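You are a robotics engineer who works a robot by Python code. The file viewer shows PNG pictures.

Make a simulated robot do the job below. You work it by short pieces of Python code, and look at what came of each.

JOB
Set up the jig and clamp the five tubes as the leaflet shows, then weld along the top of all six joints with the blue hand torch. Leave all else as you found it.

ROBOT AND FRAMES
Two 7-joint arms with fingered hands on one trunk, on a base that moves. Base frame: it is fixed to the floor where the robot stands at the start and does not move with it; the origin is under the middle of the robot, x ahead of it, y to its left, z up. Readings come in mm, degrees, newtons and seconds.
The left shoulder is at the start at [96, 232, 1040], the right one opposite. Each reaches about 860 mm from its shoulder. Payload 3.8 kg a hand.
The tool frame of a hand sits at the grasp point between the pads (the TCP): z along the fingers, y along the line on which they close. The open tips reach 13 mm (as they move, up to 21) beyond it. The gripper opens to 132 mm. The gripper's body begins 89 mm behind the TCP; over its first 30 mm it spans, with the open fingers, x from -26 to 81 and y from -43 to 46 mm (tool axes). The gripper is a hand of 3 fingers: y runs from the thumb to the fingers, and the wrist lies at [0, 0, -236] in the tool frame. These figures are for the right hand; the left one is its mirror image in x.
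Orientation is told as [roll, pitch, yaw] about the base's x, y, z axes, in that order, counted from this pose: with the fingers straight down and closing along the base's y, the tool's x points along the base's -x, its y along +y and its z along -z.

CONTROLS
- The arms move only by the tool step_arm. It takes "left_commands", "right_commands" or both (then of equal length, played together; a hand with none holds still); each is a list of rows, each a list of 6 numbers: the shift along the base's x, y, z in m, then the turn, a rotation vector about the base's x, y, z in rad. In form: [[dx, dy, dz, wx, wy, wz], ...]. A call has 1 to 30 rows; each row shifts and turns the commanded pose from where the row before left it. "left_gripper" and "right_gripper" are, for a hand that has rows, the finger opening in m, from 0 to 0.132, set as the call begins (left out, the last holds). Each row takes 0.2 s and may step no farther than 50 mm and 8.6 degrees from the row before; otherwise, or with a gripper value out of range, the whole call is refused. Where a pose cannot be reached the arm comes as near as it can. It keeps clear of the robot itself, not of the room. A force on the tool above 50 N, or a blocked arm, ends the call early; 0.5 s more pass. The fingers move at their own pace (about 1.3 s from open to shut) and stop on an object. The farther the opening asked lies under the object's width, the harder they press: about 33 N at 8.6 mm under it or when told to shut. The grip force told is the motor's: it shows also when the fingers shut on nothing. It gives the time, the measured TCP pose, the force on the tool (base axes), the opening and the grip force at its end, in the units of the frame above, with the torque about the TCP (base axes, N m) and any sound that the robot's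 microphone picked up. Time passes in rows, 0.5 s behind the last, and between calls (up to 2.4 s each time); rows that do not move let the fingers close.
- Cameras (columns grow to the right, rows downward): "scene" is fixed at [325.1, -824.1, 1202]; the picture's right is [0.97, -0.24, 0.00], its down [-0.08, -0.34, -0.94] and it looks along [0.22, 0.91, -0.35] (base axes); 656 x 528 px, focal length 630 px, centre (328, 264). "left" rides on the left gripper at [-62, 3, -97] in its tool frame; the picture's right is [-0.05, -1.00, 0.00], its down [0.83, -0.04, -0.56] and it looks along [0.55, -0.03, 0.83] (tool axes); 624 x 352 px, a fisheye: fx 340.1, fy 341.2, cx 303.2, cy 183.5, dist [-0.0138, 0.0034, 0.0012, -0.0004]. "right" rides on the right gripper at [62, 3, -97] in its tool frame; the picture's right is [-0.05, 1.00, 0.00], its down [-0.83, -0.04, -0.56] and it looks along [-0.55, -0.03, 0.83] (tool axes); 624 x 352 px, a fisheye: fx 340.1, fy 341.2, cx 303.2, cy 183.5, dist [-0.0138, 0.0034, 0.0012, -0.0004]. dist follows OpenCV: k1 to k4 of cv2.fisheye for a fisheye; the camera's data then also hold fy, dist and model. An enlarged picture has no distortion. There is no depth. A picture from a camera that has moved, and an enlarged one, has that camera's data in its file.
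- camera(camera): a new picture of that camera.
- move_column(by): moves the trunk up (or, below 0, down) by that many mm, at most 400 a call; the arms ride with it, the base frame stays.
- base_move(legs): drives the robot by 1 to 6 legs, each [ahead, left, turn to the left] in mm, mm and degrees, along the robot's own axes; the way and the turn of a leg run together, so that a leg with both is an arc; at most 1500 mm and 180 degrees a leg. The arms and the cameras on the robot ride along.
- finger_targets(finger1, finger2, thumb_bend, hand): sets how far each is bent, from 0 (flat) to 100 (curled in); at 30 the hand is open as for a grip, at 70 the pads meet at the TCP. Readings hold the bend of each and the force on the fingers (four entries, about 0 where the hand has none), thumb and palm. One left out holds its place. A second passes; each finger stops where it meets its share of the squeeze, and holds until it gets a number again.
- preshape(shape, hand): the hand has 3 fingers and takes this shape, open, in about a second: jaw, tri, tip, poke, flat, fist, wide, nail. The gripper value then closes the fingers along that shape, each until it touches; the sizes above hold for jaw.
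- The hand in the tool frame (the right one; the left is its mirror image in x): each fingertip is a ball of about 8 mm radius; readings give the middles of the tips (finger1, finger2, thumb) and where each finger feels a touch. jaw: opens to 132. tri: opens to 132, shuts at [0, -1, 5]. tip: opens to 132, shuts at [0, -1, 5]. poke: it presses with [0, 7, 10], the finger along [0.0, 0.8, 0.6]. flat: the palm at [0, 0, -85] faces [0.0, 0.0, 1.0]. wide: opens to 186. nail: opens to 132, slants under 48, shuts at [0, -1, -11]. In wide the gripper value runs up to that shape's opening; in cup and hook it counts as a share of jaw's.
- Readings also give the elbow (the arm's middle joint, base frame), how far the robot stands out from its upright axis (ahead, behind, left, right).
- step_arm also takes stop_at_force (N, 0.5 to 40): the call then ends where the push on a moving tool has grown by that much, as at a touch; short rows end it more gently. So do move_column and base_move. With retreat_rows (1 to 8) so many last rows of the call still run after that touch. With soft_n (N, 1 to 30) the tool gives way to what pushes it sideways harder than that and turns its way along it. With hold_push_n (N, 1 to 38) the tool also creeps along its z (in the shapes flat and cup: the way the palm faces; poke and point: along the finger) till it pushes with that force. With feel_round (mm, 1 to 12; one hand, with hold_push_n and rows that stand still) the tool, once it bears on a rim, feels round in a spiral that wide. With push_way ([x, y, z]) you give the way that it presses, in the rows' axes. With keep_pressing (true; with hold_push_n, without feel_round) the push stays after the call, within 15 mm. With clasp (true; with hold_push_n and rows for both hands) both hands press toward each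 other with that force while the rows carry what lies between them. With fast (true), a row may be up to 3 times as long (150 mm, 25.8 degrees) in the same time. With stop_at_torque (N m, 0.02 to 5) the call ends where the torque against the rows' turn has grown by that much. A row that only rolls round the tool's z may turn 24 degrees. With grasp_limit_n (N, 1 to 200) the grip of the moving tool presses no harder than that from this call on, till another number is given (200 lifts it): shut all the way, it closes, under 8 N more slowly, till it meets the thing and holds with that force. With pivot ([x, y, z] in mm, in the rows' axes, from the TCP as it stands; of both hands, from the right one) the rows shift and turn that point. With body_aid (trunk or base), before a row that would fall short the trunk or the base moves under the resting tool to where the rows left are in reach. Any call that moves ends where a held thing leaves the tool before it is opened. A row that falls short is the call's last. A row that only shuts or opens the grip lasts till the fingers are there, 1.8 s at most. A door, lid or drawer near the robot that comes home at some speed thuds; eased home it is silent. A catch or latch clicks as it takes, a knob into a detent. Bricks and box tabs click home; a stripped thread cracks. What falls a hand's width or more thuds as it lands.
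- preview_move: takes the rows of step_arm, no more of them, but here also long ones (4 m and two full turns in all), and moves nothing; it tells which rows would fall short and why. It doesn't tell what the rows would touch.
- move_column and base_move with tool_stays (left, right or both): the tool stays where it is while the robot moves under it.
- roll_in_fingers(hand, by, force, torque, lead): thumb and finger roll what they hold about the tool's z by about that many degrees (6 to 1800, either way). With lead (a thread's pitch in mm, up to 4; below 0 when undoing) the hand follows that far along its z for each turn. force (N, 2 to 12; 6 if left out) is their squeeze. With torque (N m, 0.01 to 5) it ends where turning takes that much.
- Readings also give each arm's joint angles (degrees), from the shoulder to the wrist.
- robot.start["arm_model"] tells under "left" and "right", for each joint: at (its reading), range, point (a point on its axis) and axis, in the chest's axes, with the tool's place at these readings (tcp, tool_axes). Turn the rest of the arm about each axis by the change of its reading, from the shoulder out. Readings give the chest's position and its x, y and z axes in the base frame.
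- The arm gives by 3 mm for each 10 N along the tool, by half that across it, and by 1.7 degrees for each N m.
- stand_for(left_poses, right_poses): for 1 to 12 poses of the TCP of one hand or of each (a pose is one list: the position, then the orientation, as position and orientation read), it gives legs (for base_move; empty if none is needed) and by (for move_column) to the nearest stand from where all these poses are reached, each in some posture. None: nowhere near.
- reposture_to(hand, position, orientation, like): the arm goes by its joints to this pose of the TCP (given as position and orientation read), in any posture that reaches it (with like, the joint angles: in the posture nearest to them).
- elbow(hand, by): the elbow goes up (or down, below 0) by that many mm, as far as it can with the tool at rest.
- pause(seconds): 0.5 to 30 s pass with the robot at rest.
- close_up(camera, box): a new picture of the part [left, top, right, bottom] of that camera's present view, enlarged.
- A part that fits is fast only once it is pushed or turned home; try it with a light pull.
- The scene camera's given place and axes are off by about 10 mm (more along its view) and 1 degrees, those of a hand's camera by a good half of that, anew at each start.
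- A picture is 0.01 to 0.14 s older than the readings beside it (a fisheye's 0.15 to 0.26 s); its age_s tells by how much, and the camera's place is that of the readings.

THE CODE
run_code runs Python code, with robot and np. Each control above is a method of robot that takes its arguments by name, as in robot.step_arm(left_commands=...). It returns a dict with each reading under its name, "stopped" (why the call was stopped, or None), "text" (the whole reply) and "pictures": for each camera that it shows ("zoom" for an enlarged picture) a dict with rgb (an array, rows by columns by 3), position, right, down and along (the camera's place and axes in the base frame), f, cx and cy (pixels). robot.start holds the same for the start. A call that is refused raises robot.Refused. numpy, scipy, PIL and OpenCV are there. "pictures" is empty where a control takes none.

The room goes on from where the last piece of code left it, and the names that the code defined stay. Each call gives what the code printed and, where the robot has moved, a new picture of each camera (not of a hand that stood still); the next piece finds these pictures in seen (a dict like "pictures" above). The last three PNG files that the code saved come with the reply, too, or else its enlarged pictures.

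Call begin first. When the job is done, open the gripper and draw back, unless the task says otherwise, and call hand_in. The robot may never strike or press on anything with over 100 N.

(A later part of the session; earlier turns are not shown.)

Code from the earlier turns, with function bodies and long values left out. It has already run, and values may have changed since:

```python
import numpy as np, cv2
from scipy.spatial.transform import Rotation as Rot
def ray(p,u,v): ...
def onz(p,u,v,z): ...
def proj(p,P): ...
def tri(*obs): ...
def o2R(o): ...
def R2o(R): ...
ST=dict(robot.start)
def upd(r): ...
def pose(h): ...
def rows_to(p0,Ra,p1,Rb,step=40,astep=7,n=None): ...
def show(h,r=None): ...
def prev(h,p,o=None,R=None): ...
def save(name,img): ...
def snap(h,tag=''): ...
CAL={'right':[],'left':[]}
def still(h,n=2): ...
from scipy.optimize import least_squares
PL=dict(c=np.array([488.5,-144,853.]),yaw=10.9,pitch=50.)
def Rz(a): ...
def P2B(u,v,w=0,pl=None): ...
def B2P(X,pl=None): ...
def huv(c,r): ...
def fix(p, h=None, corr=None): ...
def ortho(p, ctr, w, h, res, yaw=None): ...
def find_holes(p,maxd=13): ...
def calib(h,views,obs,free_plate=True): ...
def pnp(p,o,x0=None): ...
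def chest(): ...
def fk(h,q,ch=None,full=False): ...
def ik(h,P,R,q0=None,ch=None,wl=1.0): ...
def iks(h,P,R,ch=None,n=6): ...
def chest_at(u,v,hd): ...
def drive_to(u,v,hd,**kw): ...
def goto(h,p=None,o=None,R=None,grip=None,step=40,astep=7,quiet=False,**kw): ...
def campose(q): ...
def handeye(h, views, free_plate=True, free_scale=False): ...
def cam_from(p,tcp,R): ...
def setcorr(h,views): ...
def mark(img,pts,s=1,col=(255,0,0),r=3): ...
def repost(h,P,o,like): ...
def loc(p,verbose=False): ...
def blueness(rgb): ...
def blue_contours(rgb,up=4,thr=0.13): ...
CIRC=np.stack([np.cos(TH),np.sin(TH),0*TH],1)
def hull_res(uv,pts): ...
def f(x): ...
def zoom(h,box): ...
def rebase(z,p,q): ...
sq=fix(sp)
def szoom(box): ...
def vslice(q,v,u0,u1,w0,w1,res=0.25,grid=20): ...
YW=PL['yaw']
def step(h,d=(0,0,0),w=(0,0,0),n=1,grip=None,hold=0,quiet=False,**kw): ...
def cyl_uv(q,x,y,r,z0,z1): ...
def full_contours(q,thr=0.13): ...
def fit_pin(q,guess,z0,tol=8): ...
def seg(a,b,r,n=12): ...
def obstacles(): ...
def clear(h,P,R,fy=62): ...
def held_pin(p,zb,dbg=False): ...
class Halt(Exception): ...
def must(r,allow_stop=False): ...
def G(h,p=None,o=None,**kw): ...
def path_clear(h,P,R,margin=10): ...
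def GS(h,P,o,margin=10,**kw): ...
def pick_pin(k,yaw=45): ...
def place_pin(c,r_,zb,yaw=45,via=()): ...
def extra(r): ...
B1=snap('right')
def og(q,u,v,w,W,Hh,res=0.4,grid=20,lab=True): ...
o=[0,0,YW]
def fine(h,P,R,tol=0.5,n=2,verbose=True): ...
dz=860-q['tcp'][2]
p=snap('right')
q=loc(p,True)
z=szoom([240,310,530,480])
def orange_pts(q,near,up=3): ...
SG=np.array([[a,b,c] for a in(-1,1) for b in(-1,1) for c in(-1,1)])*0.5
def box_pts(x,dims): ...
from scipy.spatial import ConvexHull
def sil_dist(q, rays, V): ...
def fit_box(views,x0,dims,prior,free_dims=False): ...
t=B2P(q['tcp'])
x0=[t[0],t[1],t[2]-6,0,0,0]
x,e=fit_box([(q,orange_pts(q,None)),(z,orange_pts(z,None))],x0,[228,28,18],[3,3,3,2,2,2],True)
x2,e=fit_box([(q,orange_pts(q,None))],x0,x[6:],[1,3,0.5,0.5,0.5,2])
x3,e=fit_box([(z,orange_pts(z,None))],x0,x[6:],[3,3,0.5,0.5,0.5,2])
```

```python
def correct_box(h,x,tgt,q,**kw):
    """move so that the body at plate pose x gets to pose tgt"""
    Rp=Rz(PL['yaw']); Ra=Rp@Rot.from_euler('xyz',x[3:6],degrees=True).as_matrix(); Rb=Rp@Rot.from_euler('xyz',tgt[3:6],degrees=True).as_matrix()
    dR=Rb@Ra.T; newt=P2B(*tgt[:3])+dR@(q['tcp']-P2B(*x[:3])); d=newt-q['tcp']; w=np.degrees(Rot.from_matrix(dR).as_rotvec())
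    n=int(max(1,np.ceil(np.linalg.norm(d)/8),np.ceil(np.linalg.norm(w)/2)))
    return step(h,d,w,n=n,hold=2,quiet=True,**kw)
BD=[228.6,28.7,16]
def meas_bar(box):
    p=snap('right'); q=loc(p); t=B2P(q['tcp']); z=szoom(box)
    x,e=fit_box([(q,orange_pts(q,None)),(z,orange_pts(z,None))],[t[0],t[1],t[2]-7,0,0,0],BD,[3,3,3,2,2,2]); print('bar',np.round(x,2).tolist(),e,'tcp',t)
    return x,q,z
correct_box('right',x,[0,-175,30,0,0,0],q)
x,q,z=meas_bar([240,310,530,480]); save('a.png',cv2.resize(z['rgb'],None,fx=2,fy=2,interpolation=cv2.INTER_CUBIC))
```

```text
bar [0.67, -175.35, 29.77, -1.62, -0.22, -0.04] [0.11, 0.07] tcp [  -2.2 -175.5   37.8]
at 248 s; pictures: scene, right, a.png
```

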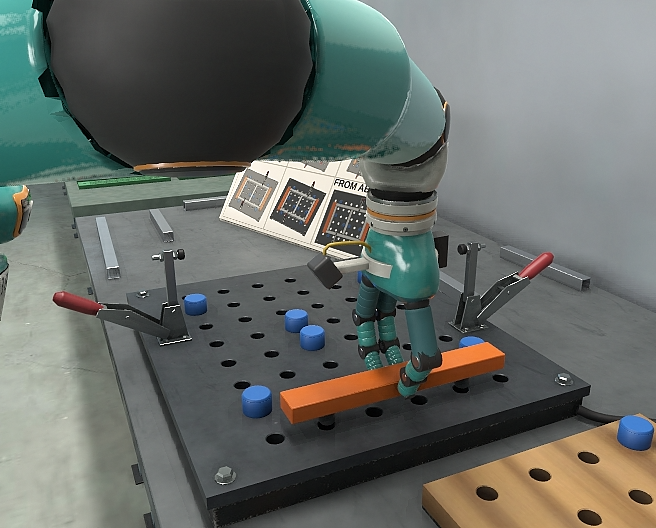

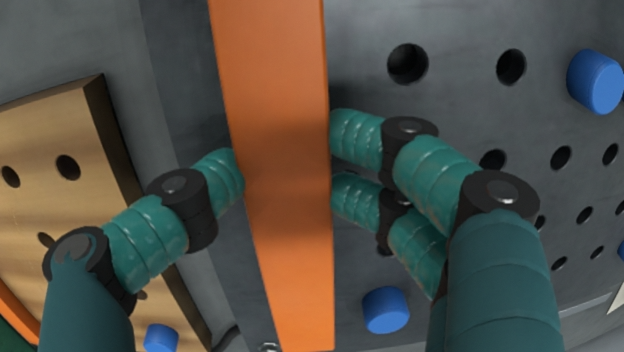

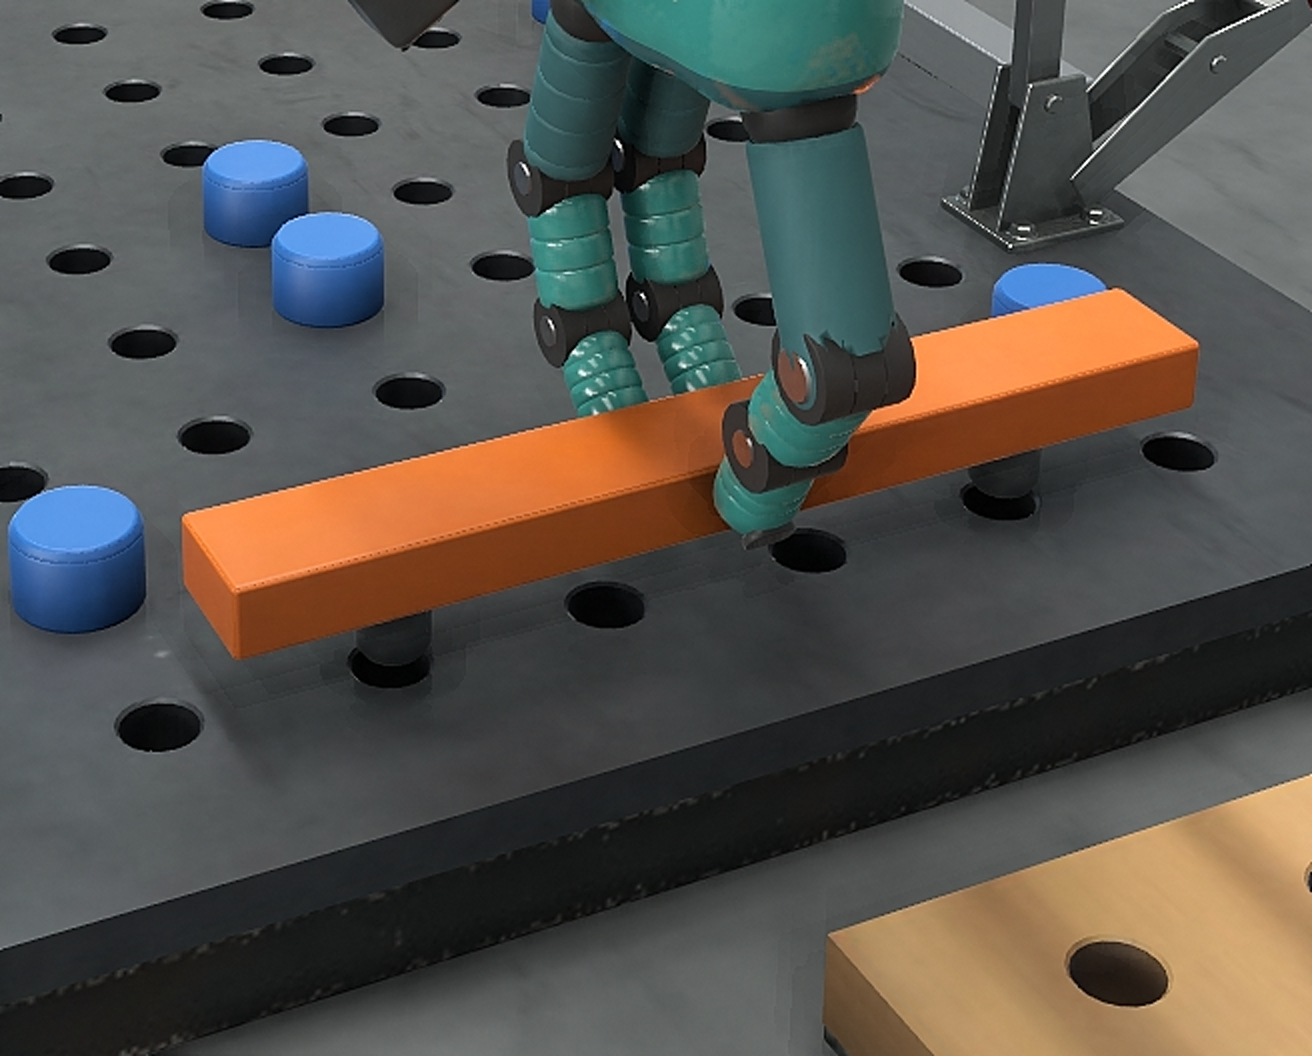

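```python
def pv(u,v,w=0): return Rz(PL['yaw'])@np.array([u,v,w],float)
step('right',pv(-0.6,0.5),n=1,hold=1,quiet=True)
r=step('right',[0,0,-26],n=13,stop_at_force=13)
x,q,z=meas_bar([240,310,530,480])
```

```text
right pos [ 522.2 -316.2  870.8] ori [ 1.6 -2.   9.6] F [-0.9 -3.7  0.2] M [-0.08, 0.02, 0.0] gap 25.4 gf 32.8 J [ 82.  94. -71. 114. -86.  72. 140.] stop: None
bar [0.39, -174.66, 9.21, -3.72, -0.03, -0.08] [0.07, 0.1] tcp [  -2.3 -174.5   16.5]
at 251 s; pictures: scene, right, 293_zoom.png
```

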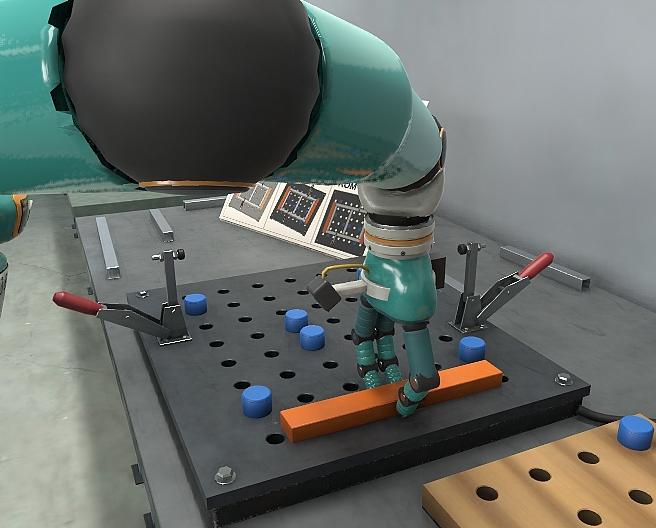

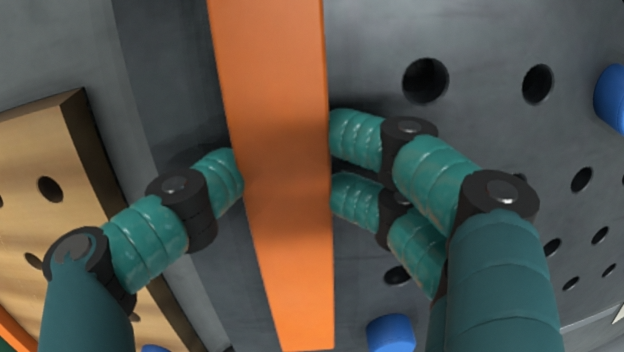

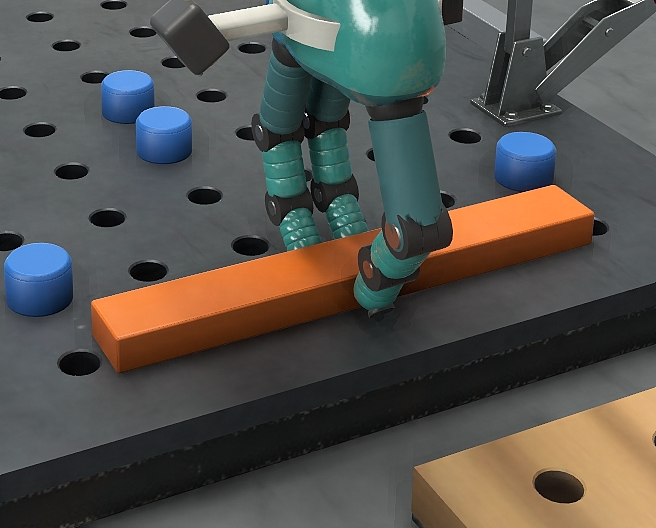

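```python
step('right',n=1,hold=3,grip=38,quiet=True)
step('right',[0,0,30],n=3,quiet=True)
G('right',P2B(-60,-200,110),o); still('right')
p=snap('right'); q=loc(p,True); z=szoom([240,310,530,480])
x,e=fit_box([(q,orange_pts(q,None)),(z,orange_pts(z,None))],[0,-175,9,0,0,0],[228,28,18],[3,3,3,0.1,2,2],True); print('bar',np.round(x,2).tolist(),e)
save('a.png',cv2.resize(z['rgb'],None,fx=2,fy=2,interpolation=cv2.INTER_CUBIC))
```

```text
loc 8 [-1.06, -0.24, -0.15, 0.07, 0.19, -0.04] 0.06
bar [0.33, -175.12, 9.48, -0.09, -0.04, -0.09, 229.25, 28.94, 14.76] [0.12, 0.07]
at 257 s; pictures: scene, right, a.png
```

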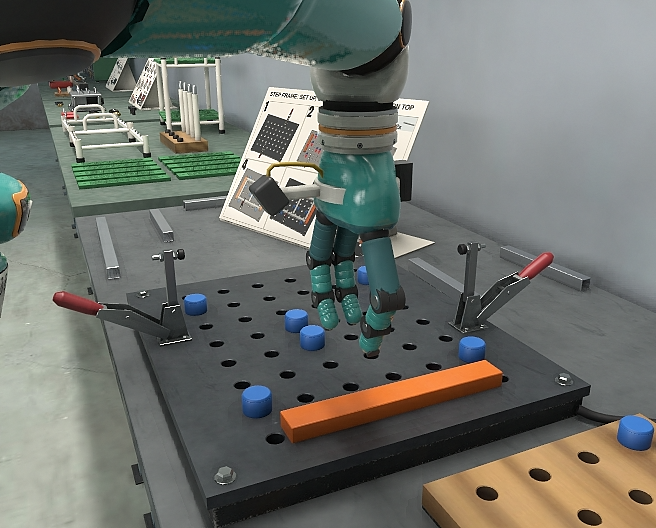

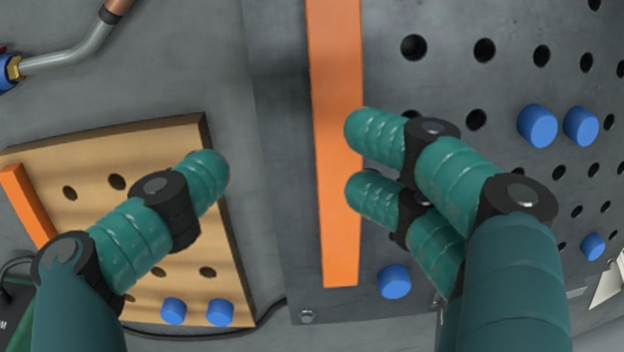

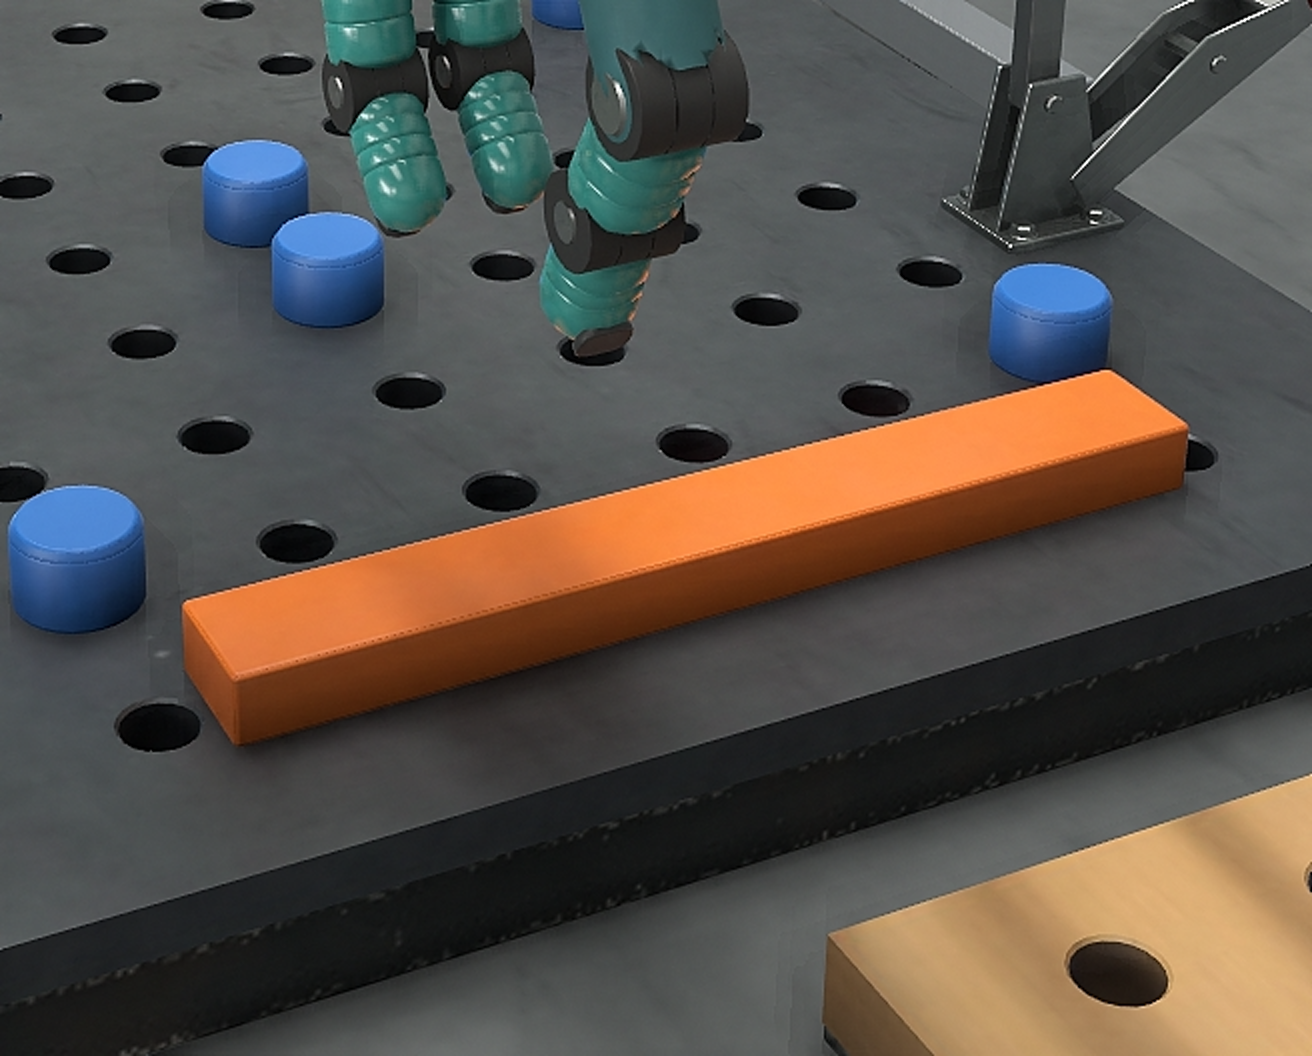

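```python
GS('right',P2B(20,-300,110),[0,0,YW+90]); o=[0,0,YW+180]
GS('right',P2B(95,-475,110),o); show('right')
G('right',P2B(95,-475,34),o,step=20); still('right')
p=snap('right'); q=loc(p,True); t=B2P(q['tcp'])
x,e=fit_box([(q,orange_pts(q,None))],[95,-475,-2,0,0,0],BD,[3,3,.3,.1,.1,1]); print(np.round(x,2).tolist(),e,t,R2o(q['R']))
```

```text
right pos [ 668.5 -595.3  963.6] ori [  -0.2   -0.3 -170. ] F [-0.5  0.4 -0.7] M [0.01, -0.04, 0.01] gap 38.4 gf 0.1 J [  88.   85.  -65.   34.  -84.   95. -109.] stop: None
loc 0 [0.0, 0.0, 0.0, 0.0, 0.0, 0.0] None
[98.81, -476.6, 0.02, 0.04, -0.1, -0.13] [0.11] [  94.3 -475.1   36.1] [   0.2    0.1 -170. ]
at 265 s; pictures: scene, right
```

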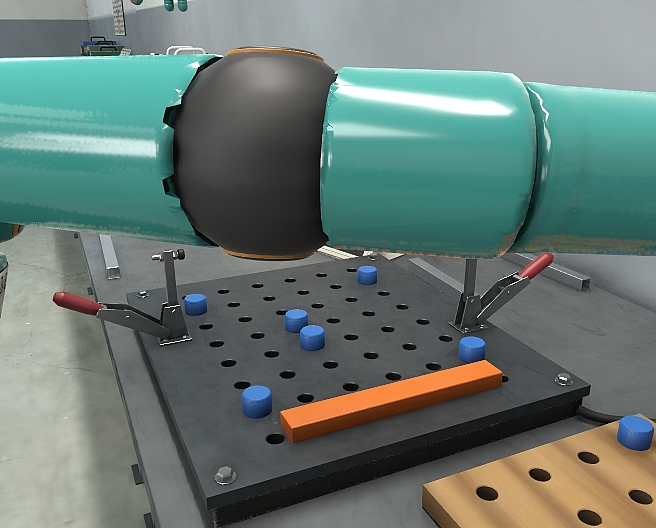

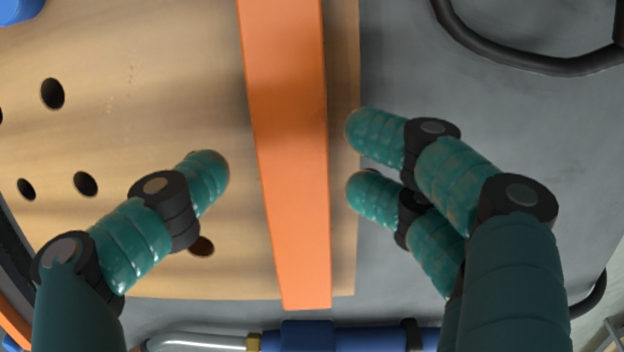

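```python
step('right',pv(1,-1.3,-6),n=1,quiet=True)
must(step('right',[0,0,-23],n=8,stop_at_force=4))
step('right',n=1,grip=0,hold=2,grasp_limit_n=35); print(ST['right_fingertips'])
must(step('right',[0,0,10],n=5,stop_at_force=20,hold=2)); 
must(step('right',[0,0,20],n=5,stop_at_force=10,quiet=True))
step('right',[0,0,50],n=4)
GS('right',P2B(0,-250,85),o,step=20)
GS('right',P2B(0,175,85),o,step=20)
G('right',P2B(0,175,46),o,step=10); still('right'); show('right')
x,q,z=meas_bar([165,220,385,325]); save('a.png',cv2.resize(z['rgb'],None,fx=2,fy=2,interpolation=cv2.INTER_CUBIC))
```

```text
right pos [ 670.7 -595.1  861.2] ori [   0.3    0.2 -170. ] F [-0.2 -0.3 -0.5] M [0.03, 0.01, 0.01] gap 38.4 gf 0.1 J [  74.   82.  -64.   36.  -79.   82. -108.] stop: None
right pos [ 669.8 -594.2  859.5] ori [   0.3    0.1 -170. ] F [-1.4  1.   0. ] M [-0.09, 0.0, 0.0] gap 24.2 gf 32.9 J [  74.   82.  -64.   36.  -79.   82. -108.] stop: None
[[13.2, 20.1, 4.3], [-12.0, 19.5, 5.4], [0.3, -21.0, 4.0]]
right pos [ 671.2 -595.8  870.2] ori [   0.2    0.1 -170. ] F [-0.2  0.9 -9.2] M [0.03, 0.01, -0.03] gap 23.7 gf 32.8 J [  75.   82.  -64.   36.  -80.   84. -108.] stop: None
right pos [ 672.2 -595.7  939.6] ori [   0.2    0.1 -170. ] F [-0.4  0.8 -9.5] M [-0.01, 0.01, 0.01] gap 23.7 gf 33.1 J [  84.   85.  -64.   36.  -84.   92. -108.] stop: None
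right pos [462.1  28.5 901.6] ori [  -0.4   -0.2 -170.1] F [ 0.3 -0.3 -8.7] M [0.0, 0.0, 0.03] gap 23.3 gf 32.8 J [100.  38. -66.  91. -94.  94.  -6.] stop: None
bar [1.96, 173.93, 37.14, -0.41, 0.95, -0.08] [0.1, 0.12] tcp [  1.3 174.2  46.5]
at 283 s; pictures: scene, right, a.png
```

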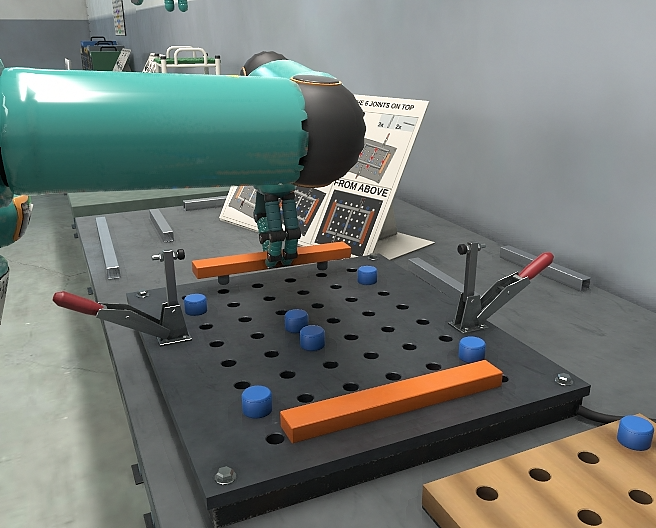

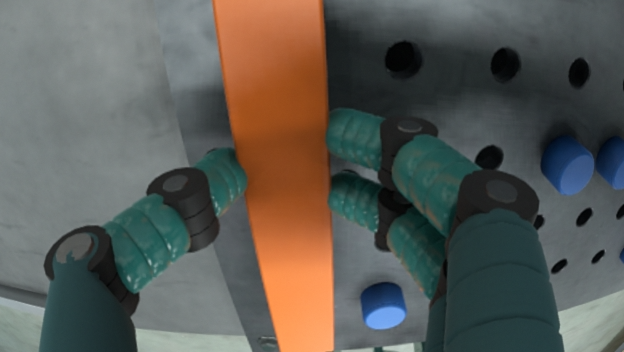

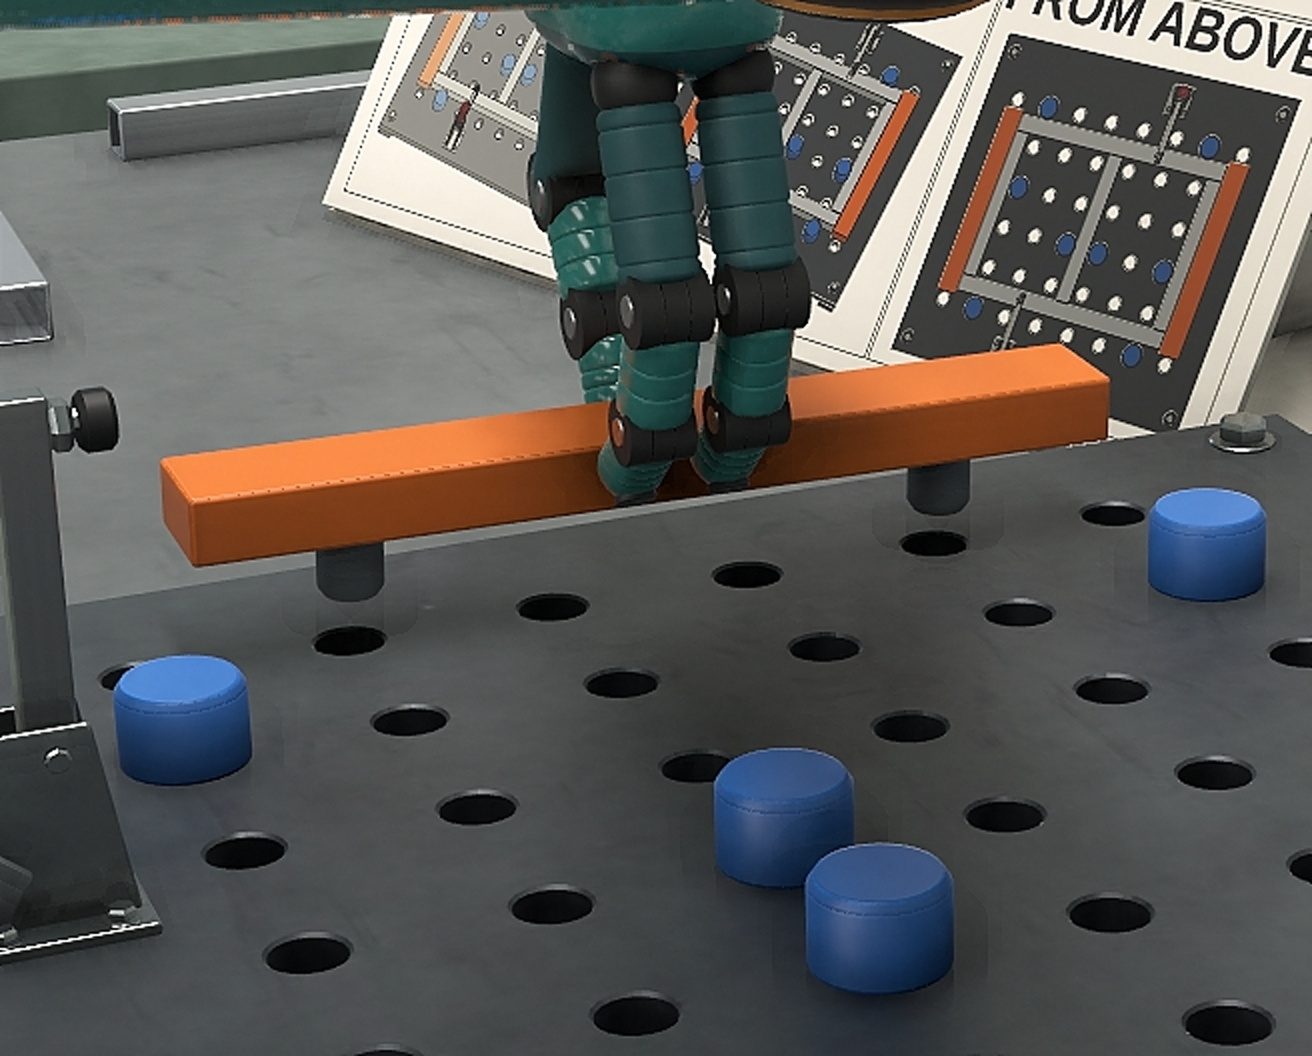

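```python
x[3]=0
correct_box('right',x,[0.3,175,30,0,0,0],q)
x,q,z=meas_bar([165,220,385,325])
if abs(x[0]-0.3)>2 or abs(x[1]-175)>2 or abs(x[5])>0.5: raise Halt('bar')
step('right',pv(0.3-x[0],175-x[1]),n=1,hold=1,quiet=True)
r=step('right',[0,0,-25],n=13,stop_at_force=13)
x,q,z=meas_bar([165,220,385,325])
```

```text
bar [0.95, 175.12, 29.64, -0.67, 0.11, -0.1] [0.14, 0.1] tcp [  0.1 175.4  39.6]
right pos [460.9  27.8 873.2] ori [   0.1    0.8 -170. ] F [ 1.4 -2.4  0. ] M [-0.06, -0.03, 0.0] gap 23.8 gf 33.0 J [ 98.  37. -68.  92. -97.  92.  -6.] stop: None
bar [0.48, 174.74, 9.42, -3.18, -0.05, -0.16] [0.09, 0.09] tcp [ -0.4 175.2  18.1]
at 287 s; pictures: scene, right, 323_zoom.png, 327_zoom.png
```

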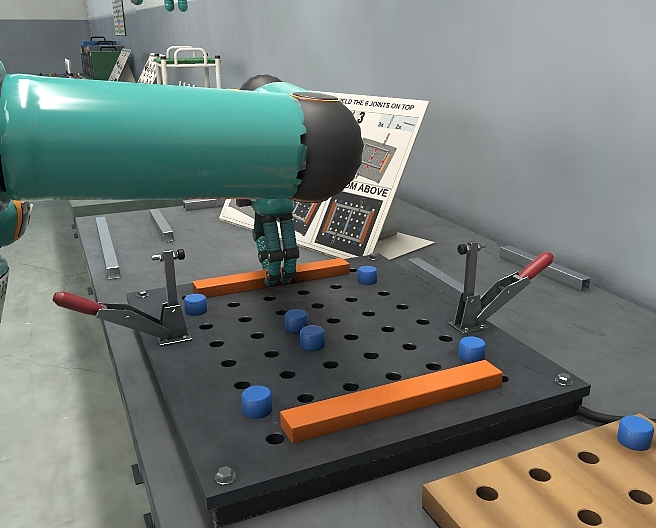

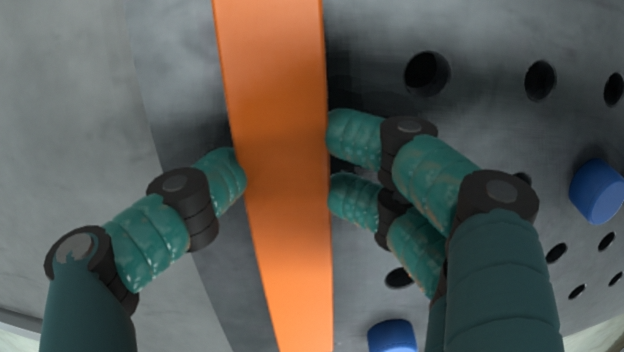

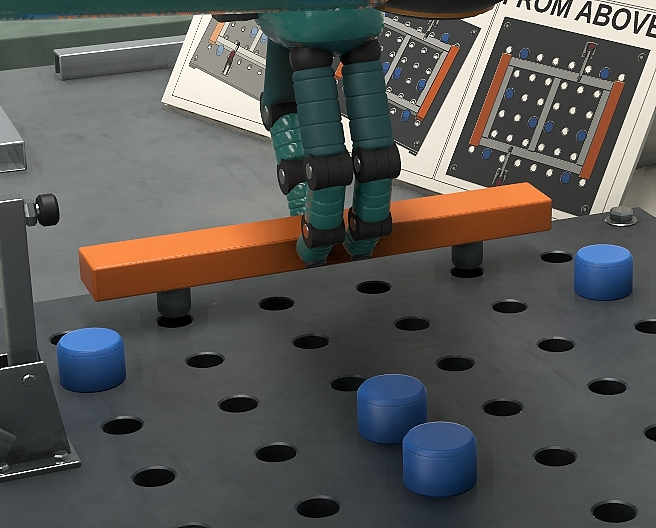

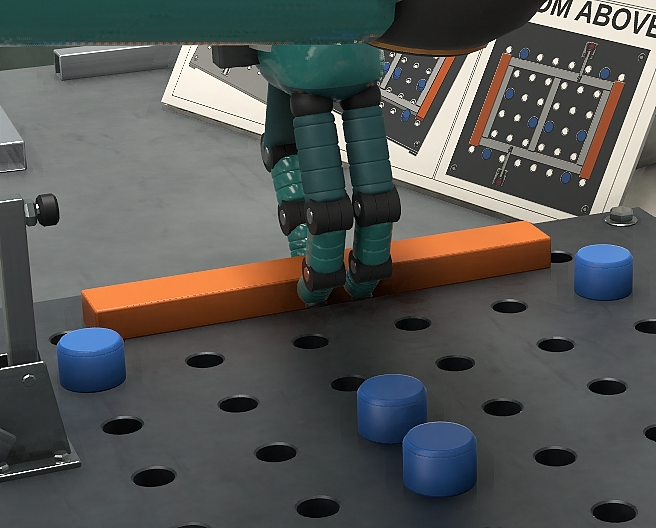

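```python
step('right',n=1,hold=3,grip=38,quiet=True)
step('right',[0,0,62],n=4,quiet=True)
GS('right',P2B(0,30,80),[0,0,YW+110]); GS('right',P2B(20,-200,80),[0,0,YW+45])
zb=pick_pin(7); place_pin(1,3,zb,yaw=90,via=[(P2B(20,-200,80),45),(P2B(0,0,80),90)])
GS('right',P2B(0,0,80),[0,0,YW+90]); GS('right',P2B(20,-200,80),[0,0,YW+45])
zb=pick_pin(6); place_pin(6,2,zb,yaw=90,via=[(P2B(20,-200,80),60)])
```

```text
pick 7 fit (array([0.2, 1.4]), np.float64(0.58)) z 860.4 gap 20.3 [[12.3, 17.1, 5.0], [-12.1, 20.0, 5.0], [-0.5, -17.9, 4.2]]
 held [-1.   2.8 13.9] 0.49 d [ 3.2 -0.3 -7.5]
 held [-1.   2.8 13.9] 0.46 d [-0.1 -0.  -8.3]
 inserted, head above plate 17.3 [-0.7, 0.2, 0.6] True
Traceback (most recent call last):
  File "code48", line 5, in <module>
    zb=pick_pin(7); place_pin(1,3,zb,yaw=90,via=[(P2B(20,-200,80),45),(P2B(0,0,80),90)])
                    ~~~~~~~~~^^^^^^^^^^^^^^^^^^^^^^^^^^^^^^^^^^^^^^^^^^^^^^^^^^^^^^^^^^^
  File "code33", line 45, in place_pin
    if hgt>2.2: raise Halt('not in')
                ^^^^^^^^^^^^^^^^^^^^
Halt: not in
at 316 s; pictures: scene, right
```

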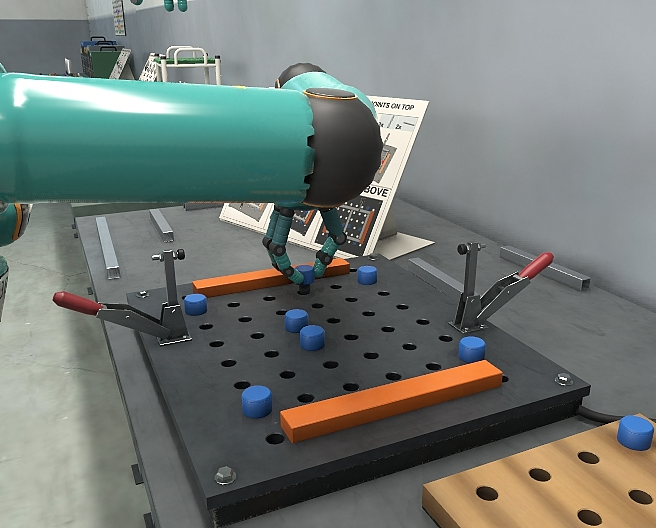

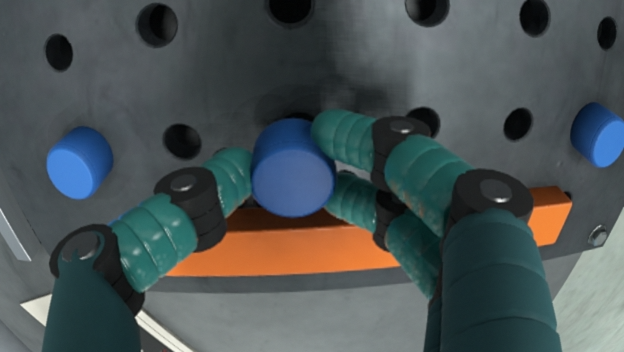

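```python
Hh=P2B(*huv(1,3))
p=snap('right'); q=loc(p,True); x,e=held_pin(p,zb,True); tip=q['tcp']+q['R']@[x[0],x[1],zb+17]; print(x,e,Hh-tip,ST['right_fingertips'],R2o(q['R']))
uv=proj(sq,Hh); z=szoom([uv[0]-50,uv[1]-50,uv[0]+50,uv[1]+30])
save('a.png',mark(z['rgb'],np.vstack([proj(z,CIRC[::3]*14+tip+[0,0,17]),proj(z,CIRC[::3]*8+Hh)]),2,r=1))
```

```text
loc 2 [1.87, 0.19, -0.03, 0.0, -0.04, -0.2] 0.02
[-1.4  2.6 14.1] 0.24047844783427763 [-2.  -0.9 -0.3] [[12.4, 16.4, 4.9], [-11.8, 17.5, 4.5], [-0.5, -17.9, 4.2]] [ 0.2 -0.3 99.9]
at 316 s; pictures: dbg.png, a.png
```

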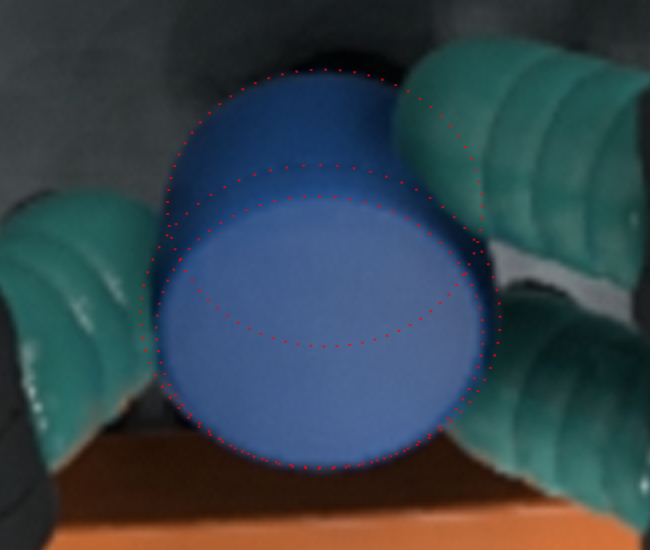

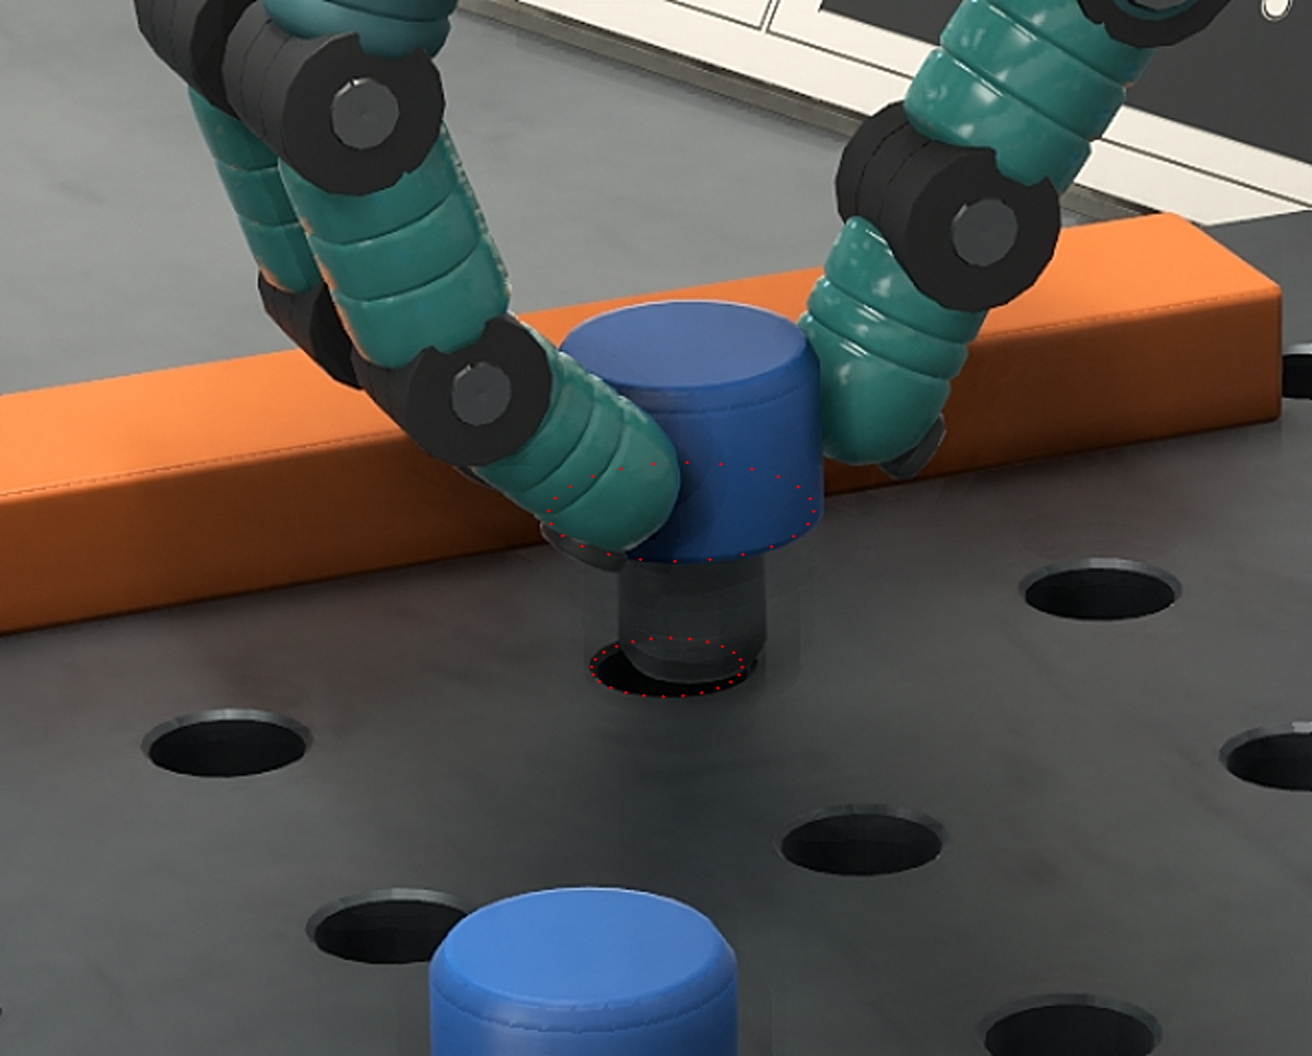

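```python
step('right',[0,0,3],n=1,quiet=True)
step('right',[-2.4,-0.5,0],n=1,hold=1,quiet=True)
r=step('right',[0,0,-23],n=10,stop_at_force=7)
hgt=ST['right_position'][2]-zb-PL['c'][2]; print(hgt)
def find_holes(p,maxd=13):
    out=[]; Hh,Ww=p['rgb'].shape[:2]
    ang=np.linspace(0,2*np.pi,48,endpoint=False); rad=np.arange(4,12.5,0.25)
    for c in range(8):
        for r in range(6):
            X=P2B(*huv(c,r)); uv=proj(p,X)
            if not(10<uv[0]<Ww-10 and 10<uv[1]<Hh-10): continue
            if (X-p['position'])@np.array(p['along'])<20: continue
            im=ortho(p,X,48,48,0.25).astype(np.float32); g=im.mean(2)
            col=(im.max(2)-im.min(2))/(g+25)
            yy,xx=np.mgrid[:192,:192]; rr=np.hypot(xx-95.5,yy-95.5)*0.25
            ring=(rr>11)&(rr<15)&(col<0.2)
            if ring.sum()<1500: continue
            bg=np.median(g[ring]); lo=np.percentile(g[rr<8+maxd/2],6)
            if lo>0.45*bg: continue
            m=(g<(bg+lo)/2).astype(np.uint8); m[rr>10.5+maxd]=0
            n,lab,st,cen=cv2.connectedComponentsWithStats(m)
            if n<2: continue
            k=1+np.argmax(st[1:,4]); cs,_=cv2.findContours((lab==k).astype(np.uint8),cv2.RETR_EXTERNAL,cv2.CHAIN_APPROX_NONE)
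            pts=cs[0][:,0]; bad=cv2.dilate((col>0.28).astype(np.uint8),np.ones((9,9),np.uint8))
            pts=(pts[bad[pts[:,1],pts[:,0]]==0]-95.5)*0.25
            if len(pts)<110: continue
            c0=(cen[k]-95.5)*0.25 if maxd>5 else np.zeros(2)
            s=least_squares(lambda x:np.linalg.norm(pts-x,axis=1)-8.0,c0,loss='soft_l1',f_scale=0.3)
            s=least_squares(lambda x:np.linalg.norm(pts-x[:2],axis=1)-x[2],[*s.x,8.0],loss='cauchy',f_scale=0.2)
            d=s.x[:2]; ok=np.abs(s.fun)<0.45
            a=np.arctan2(*(pts[ok]-d).T); cover=len(set(np.floor(a/(2*np.pi)*24).astype(int)))/24
            if cover<0.8 or not 7.5<s.x[2]<8.6 or np.linalg.norm(d)>maxd: continue
            Xm=X+Rz(PL['yaw'])@np.array([-d[1],-d[0],0])
            out.append((c,r,proj(p,Xm),2*s.x[2]))
    return out
import time; t0=time.time()
for pp in (p,CAL['right'][-1],CAL['right'][3],B1): loc(pp,True)
print(time.time()-t0)
```

```text
right pos [496.2 -17.2 872.3] ori [  0.2  -0.3 100.1] F [ 0.2 -0.2  1.4] M [-0.02, -0.04, 0.04] gap 19.4 gf 20.4 J [ 94.  44. -66.  92. -96.  92.  77.] stop: stopped in row 10 (right hand): the force on the tool changed by as much as was asked; the commanded pose now lies on the row's line, as far along as the tool got
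0.8999999999999773
loc 6 [2.09, 0.28, -0.16, -0.1, 0.07, -0.15] 0.11
loc 26 [0.47, -0.25, -0.99, 0.0, 0.13, 0.09] 0.17
loc 36 [0.53, 0.73, -0.29, 0.13, -0.01, 0.05] 0.1
loc 7 [-0.82, -0.83, 0.07, -0.05, 0.07, 0.09] 0.04
2.9620168209075928
at 320 s; pictures: scene, right
```

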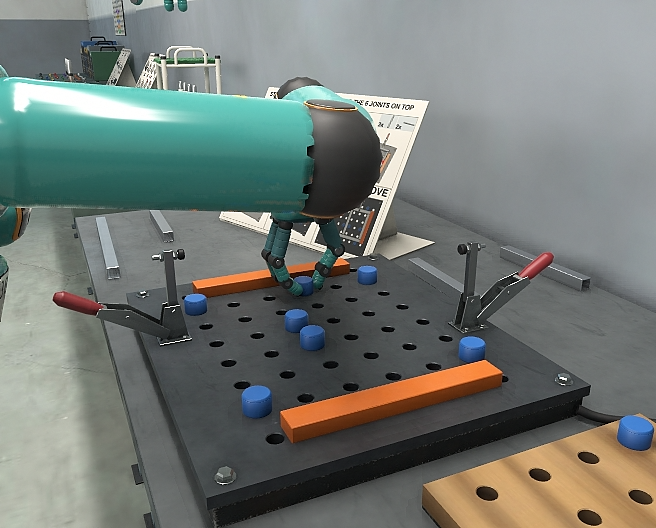

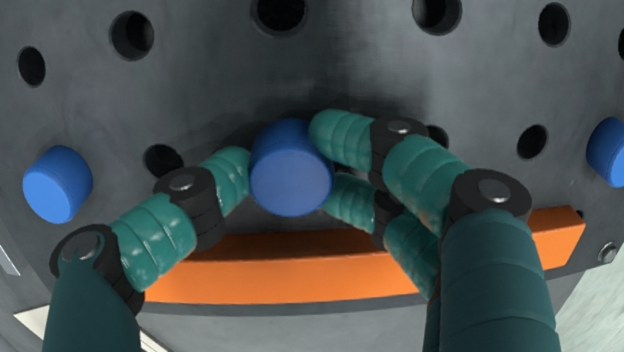

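```python
step('right',[0,0,0.5],n=1,hold=3,grip=39,quiet=True)
step('right',[0,0,64],n=3,quiet=True)
GS('right',P2B(0,0,80),[0,0,YW+90]); GS('right',P2B(20,-200,80),[0,0,YW+45])
zb=pick_pin(6); place_pin(6,2,zb,yaw=90,via=[(P2B(20,-200,80),60)])
GS('right',P2B(0,-130,200),[0,0,YW+90],grip=132); still('right',3)
p=snap('right'); q=loc(p,True)
save('a.png',og(q,0,0,20,440,400,0.5,50))
```

```text
pick 6 fit (array([0.4, 1.3]), np.float64(0.62)) z 860.5 gap 20.6 [[12.0, 19.3, 5.2], [-12.0, 19.0, 5.3], [0.4, -16.9, 3.5]]
 held [ 0.1  4.3 14. ] 0.53 d [ 0.2  0.4 -9.9]
 inserted, head above plate 0.0 [0.0, -0.8, 0.1] True
loc 28 [-0.38, 0.6, -0.38, 0.08, 0.18, 0.01] 0.07
at 350 s; pictures: scene, right, a.png
```

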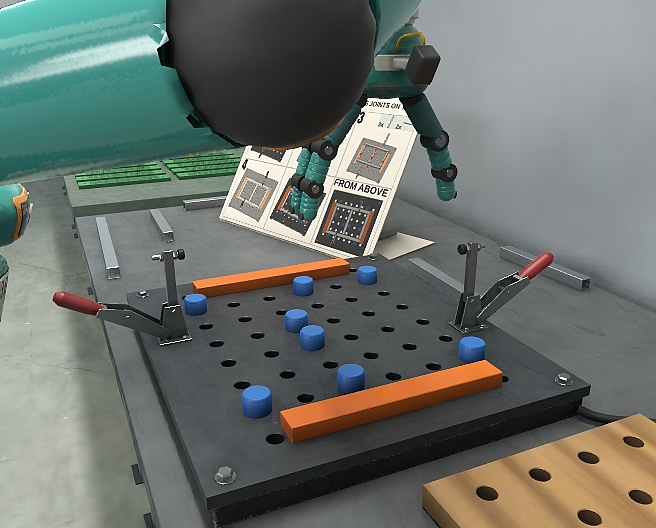

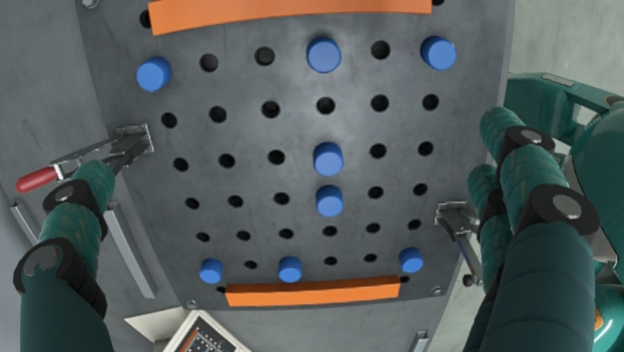

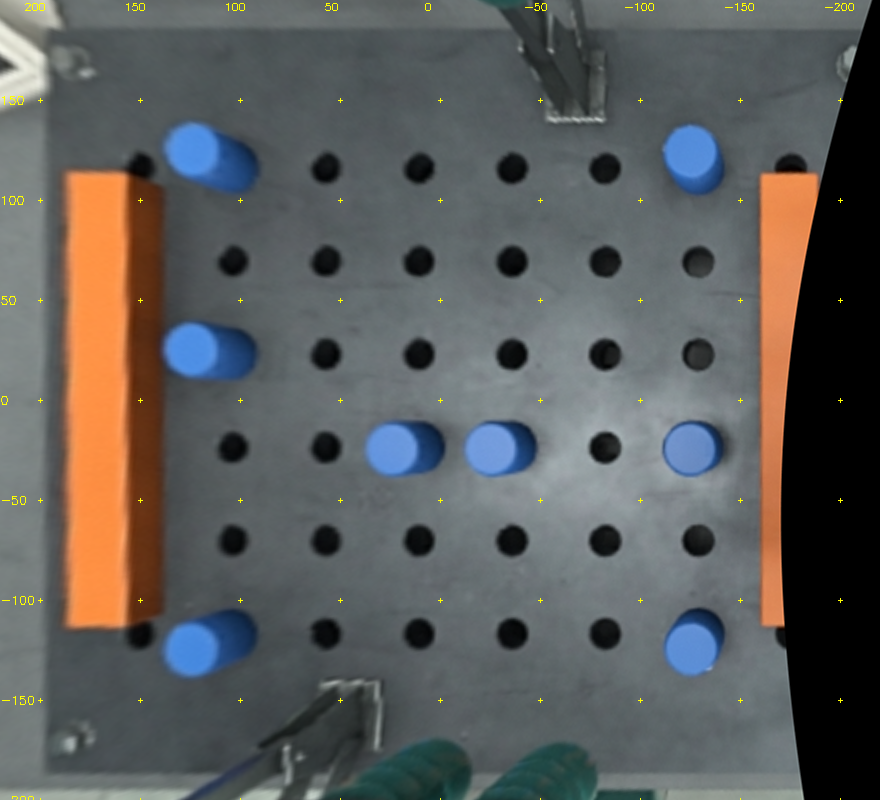

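```python
G('right',[480,-520,1080],[0,0,YW+60]); show('right')
CAL['left']=[]
G('left',P2B(-20,260,250),[0,0,10]); show('left')
for P,o in [(P2B(30,60,180),[0,0,10]),(P2B(60,0,150),[0,-20,30]),(P2B(0,80,150),[20,0,60]),(P2B(0,80,140),[-20,0,100]),(P2B(0,60,120),[0,0,100]),(P2B(-20,40,150),[0,0,150]),(P2B(-20,40,160),[0,-25,190]),(P2B(-40,100,180),[0,10,140]),(P2B(0,100,110),[0,0,70])]:
    path_clear('left',P,o2R(o),5)
    r=goto('left',P,o); still('left')
    CAL['left'].append(snap('left','cal'))
```

```text
right pos [ 478.6 -521.  1080.3] ori [ 0.  -0.6 70.4] F [ 0.5 -0.2 -0.1] M [0.03, 0.02, 0.0] gap 130.9 gf 0.0 J [ 81. 127. -56. 100. -63.  96.  40.] stop: None
left pos [ 426.6  108.6 1105.6] ori [ 0.  -0.2 10. ] F [ 0.   0.9 -0.6] M [-0.02, 0.02, 0.0] gap 131.8 gf 0.0 J [142.  50. -98.  86. -55.  88. -39.] stop: None
left pos [ 512.8  -78.3 1035.3] ori [ 0.1  0.3 10. ] F [-0.1  0.7  0.3] M [0.01, -0.03, 0.03] gap 131.8 gf 0.1 J [137.  11. -96.  46. -56.  89. -39.] stop: None
left pos [ 550.  -133.6 1004.5] ori [  0.1 -20.   29.9] F [0.3 0.  0.2] M [0.02, 0.0, -0.01] gap 131.8 gf 0.1 J [ 141.   -1. -104.   44.  -65.   77.  -10.] stop: None
left pos [ 488.6  -73.7 1005.2] ori [16.6 -2.1 55.3] F [ 0.2 -0.2  0. ] M [-0.01, 0.01, -0.01] gap 131.8 gf 0.0 J [ 133.  -10. -104.   11.  -54.  110.   -8.] stop: None
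  !!! SHORT 13.3 6.2 ['time_s: 359.4', 'left hand out of reach, approached as far as the arm can: row 7 (row 7: the arm is stretched; short by 13.0 mm and 6.0 degrees)', "left joints allow a turn about the tool's z of: [160.0, -180.0]", 'trunk travel left (down, up): [-426.0, 56.0]', 'robot x, y, heading: [-9.8, -114.3, 19.9]', 'stands out: [577.0, 280.0, 319.0, 618.0]', 'chest position: [9.3, -108.6, 1128.8]', 'chest axes: [[0.8842, 0.3184, -0.3417], [-0.3388, 0.9408, 0.0], [0.3215, 0.1158, 0.9398]]']
left pos [478.8 -65.2 995.6] ori [-20.3   0.5  99.8] F [ 0.1 -0.1 -0.8] M [-0.03, -0.05, -0.05] gap 131.8 gf 0.1 J [ 154.   21. -117.   91.  -61.   50.   76.] stop: None
left pos [482.8 -82.6 976.2] ori [ -0.1  -0.2 100.3] F [-0.6 -0.1  0.4] M [0.01, -0.03, -0.04] gap 131.8 gf 0.1 J [ 141.   14. -109.   65.  -46.   72.   56.] stop: None
left pos [ 464.2 -107.7 1003.1] ori [  0.3  -0.1 149.8] F [0.3 0.4 0.1] M [0.01, 0.0, 0.0] gap 131.8 gf 0.1 J [ 149.   12. -115.   65.  -35.   71.  104.] stop: None
left pos [ 463.4 -108.7 1014.3] ori [   1.5  -20.8 -176.8] F [-0.4 -0.2  0.6] M [-0.03, 0.02, -0.02] gap 131.8 gf 0.1 J [ 134.   -7. -118.   14.  -25.  110.  121.] stop: None
  !!! SHORT 2.9 7.6 ['time_s: 368.5', 'left hand out of reach, approached as far as the arm can: row 7 (row 7: the arm is stretched; short by 2.0 mm and 6.0 degrees)', "left joints allow a turn about the tool's z of: [290.0, -50.0]", 'trunk travel left (down, up): [-426.0, 56.0]', 'robot x, y, heading: [-9.9, -114.3, 19.9]', 'stands out: [594.0, 280.0, 319.0, 618.0]', 'chest position: [9.4, -109.2, 1129.4]', 'chest axes: [[0.885, 0.3187, -0.3395], [-0.3389, 0.9408, -0.0002], [0.3194, 0.1152, 0.9406]]']
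left pos [ 436.6  -52.7 1032.9] ori [  0.  10. 140.] F [-0.1 -1.3 -0.2] M [0.0, 0.0, 0.0] gap 131.8 gf 0.0 J [ 153.   32. -113.   92.  -44.   57.  100.] stop: None
left pos [475.2 -43.4 966.8] ori [ 0.1  0.1 69.9] F [-0.1  0.  -0.9] M [0.0, 0.03, 0.01] gap 131.8 gf 0.0 J [ 135.   22. -102.   73.  -57.   74.   29.] stop: None
at 375 s; pictures: scene, right, left
```

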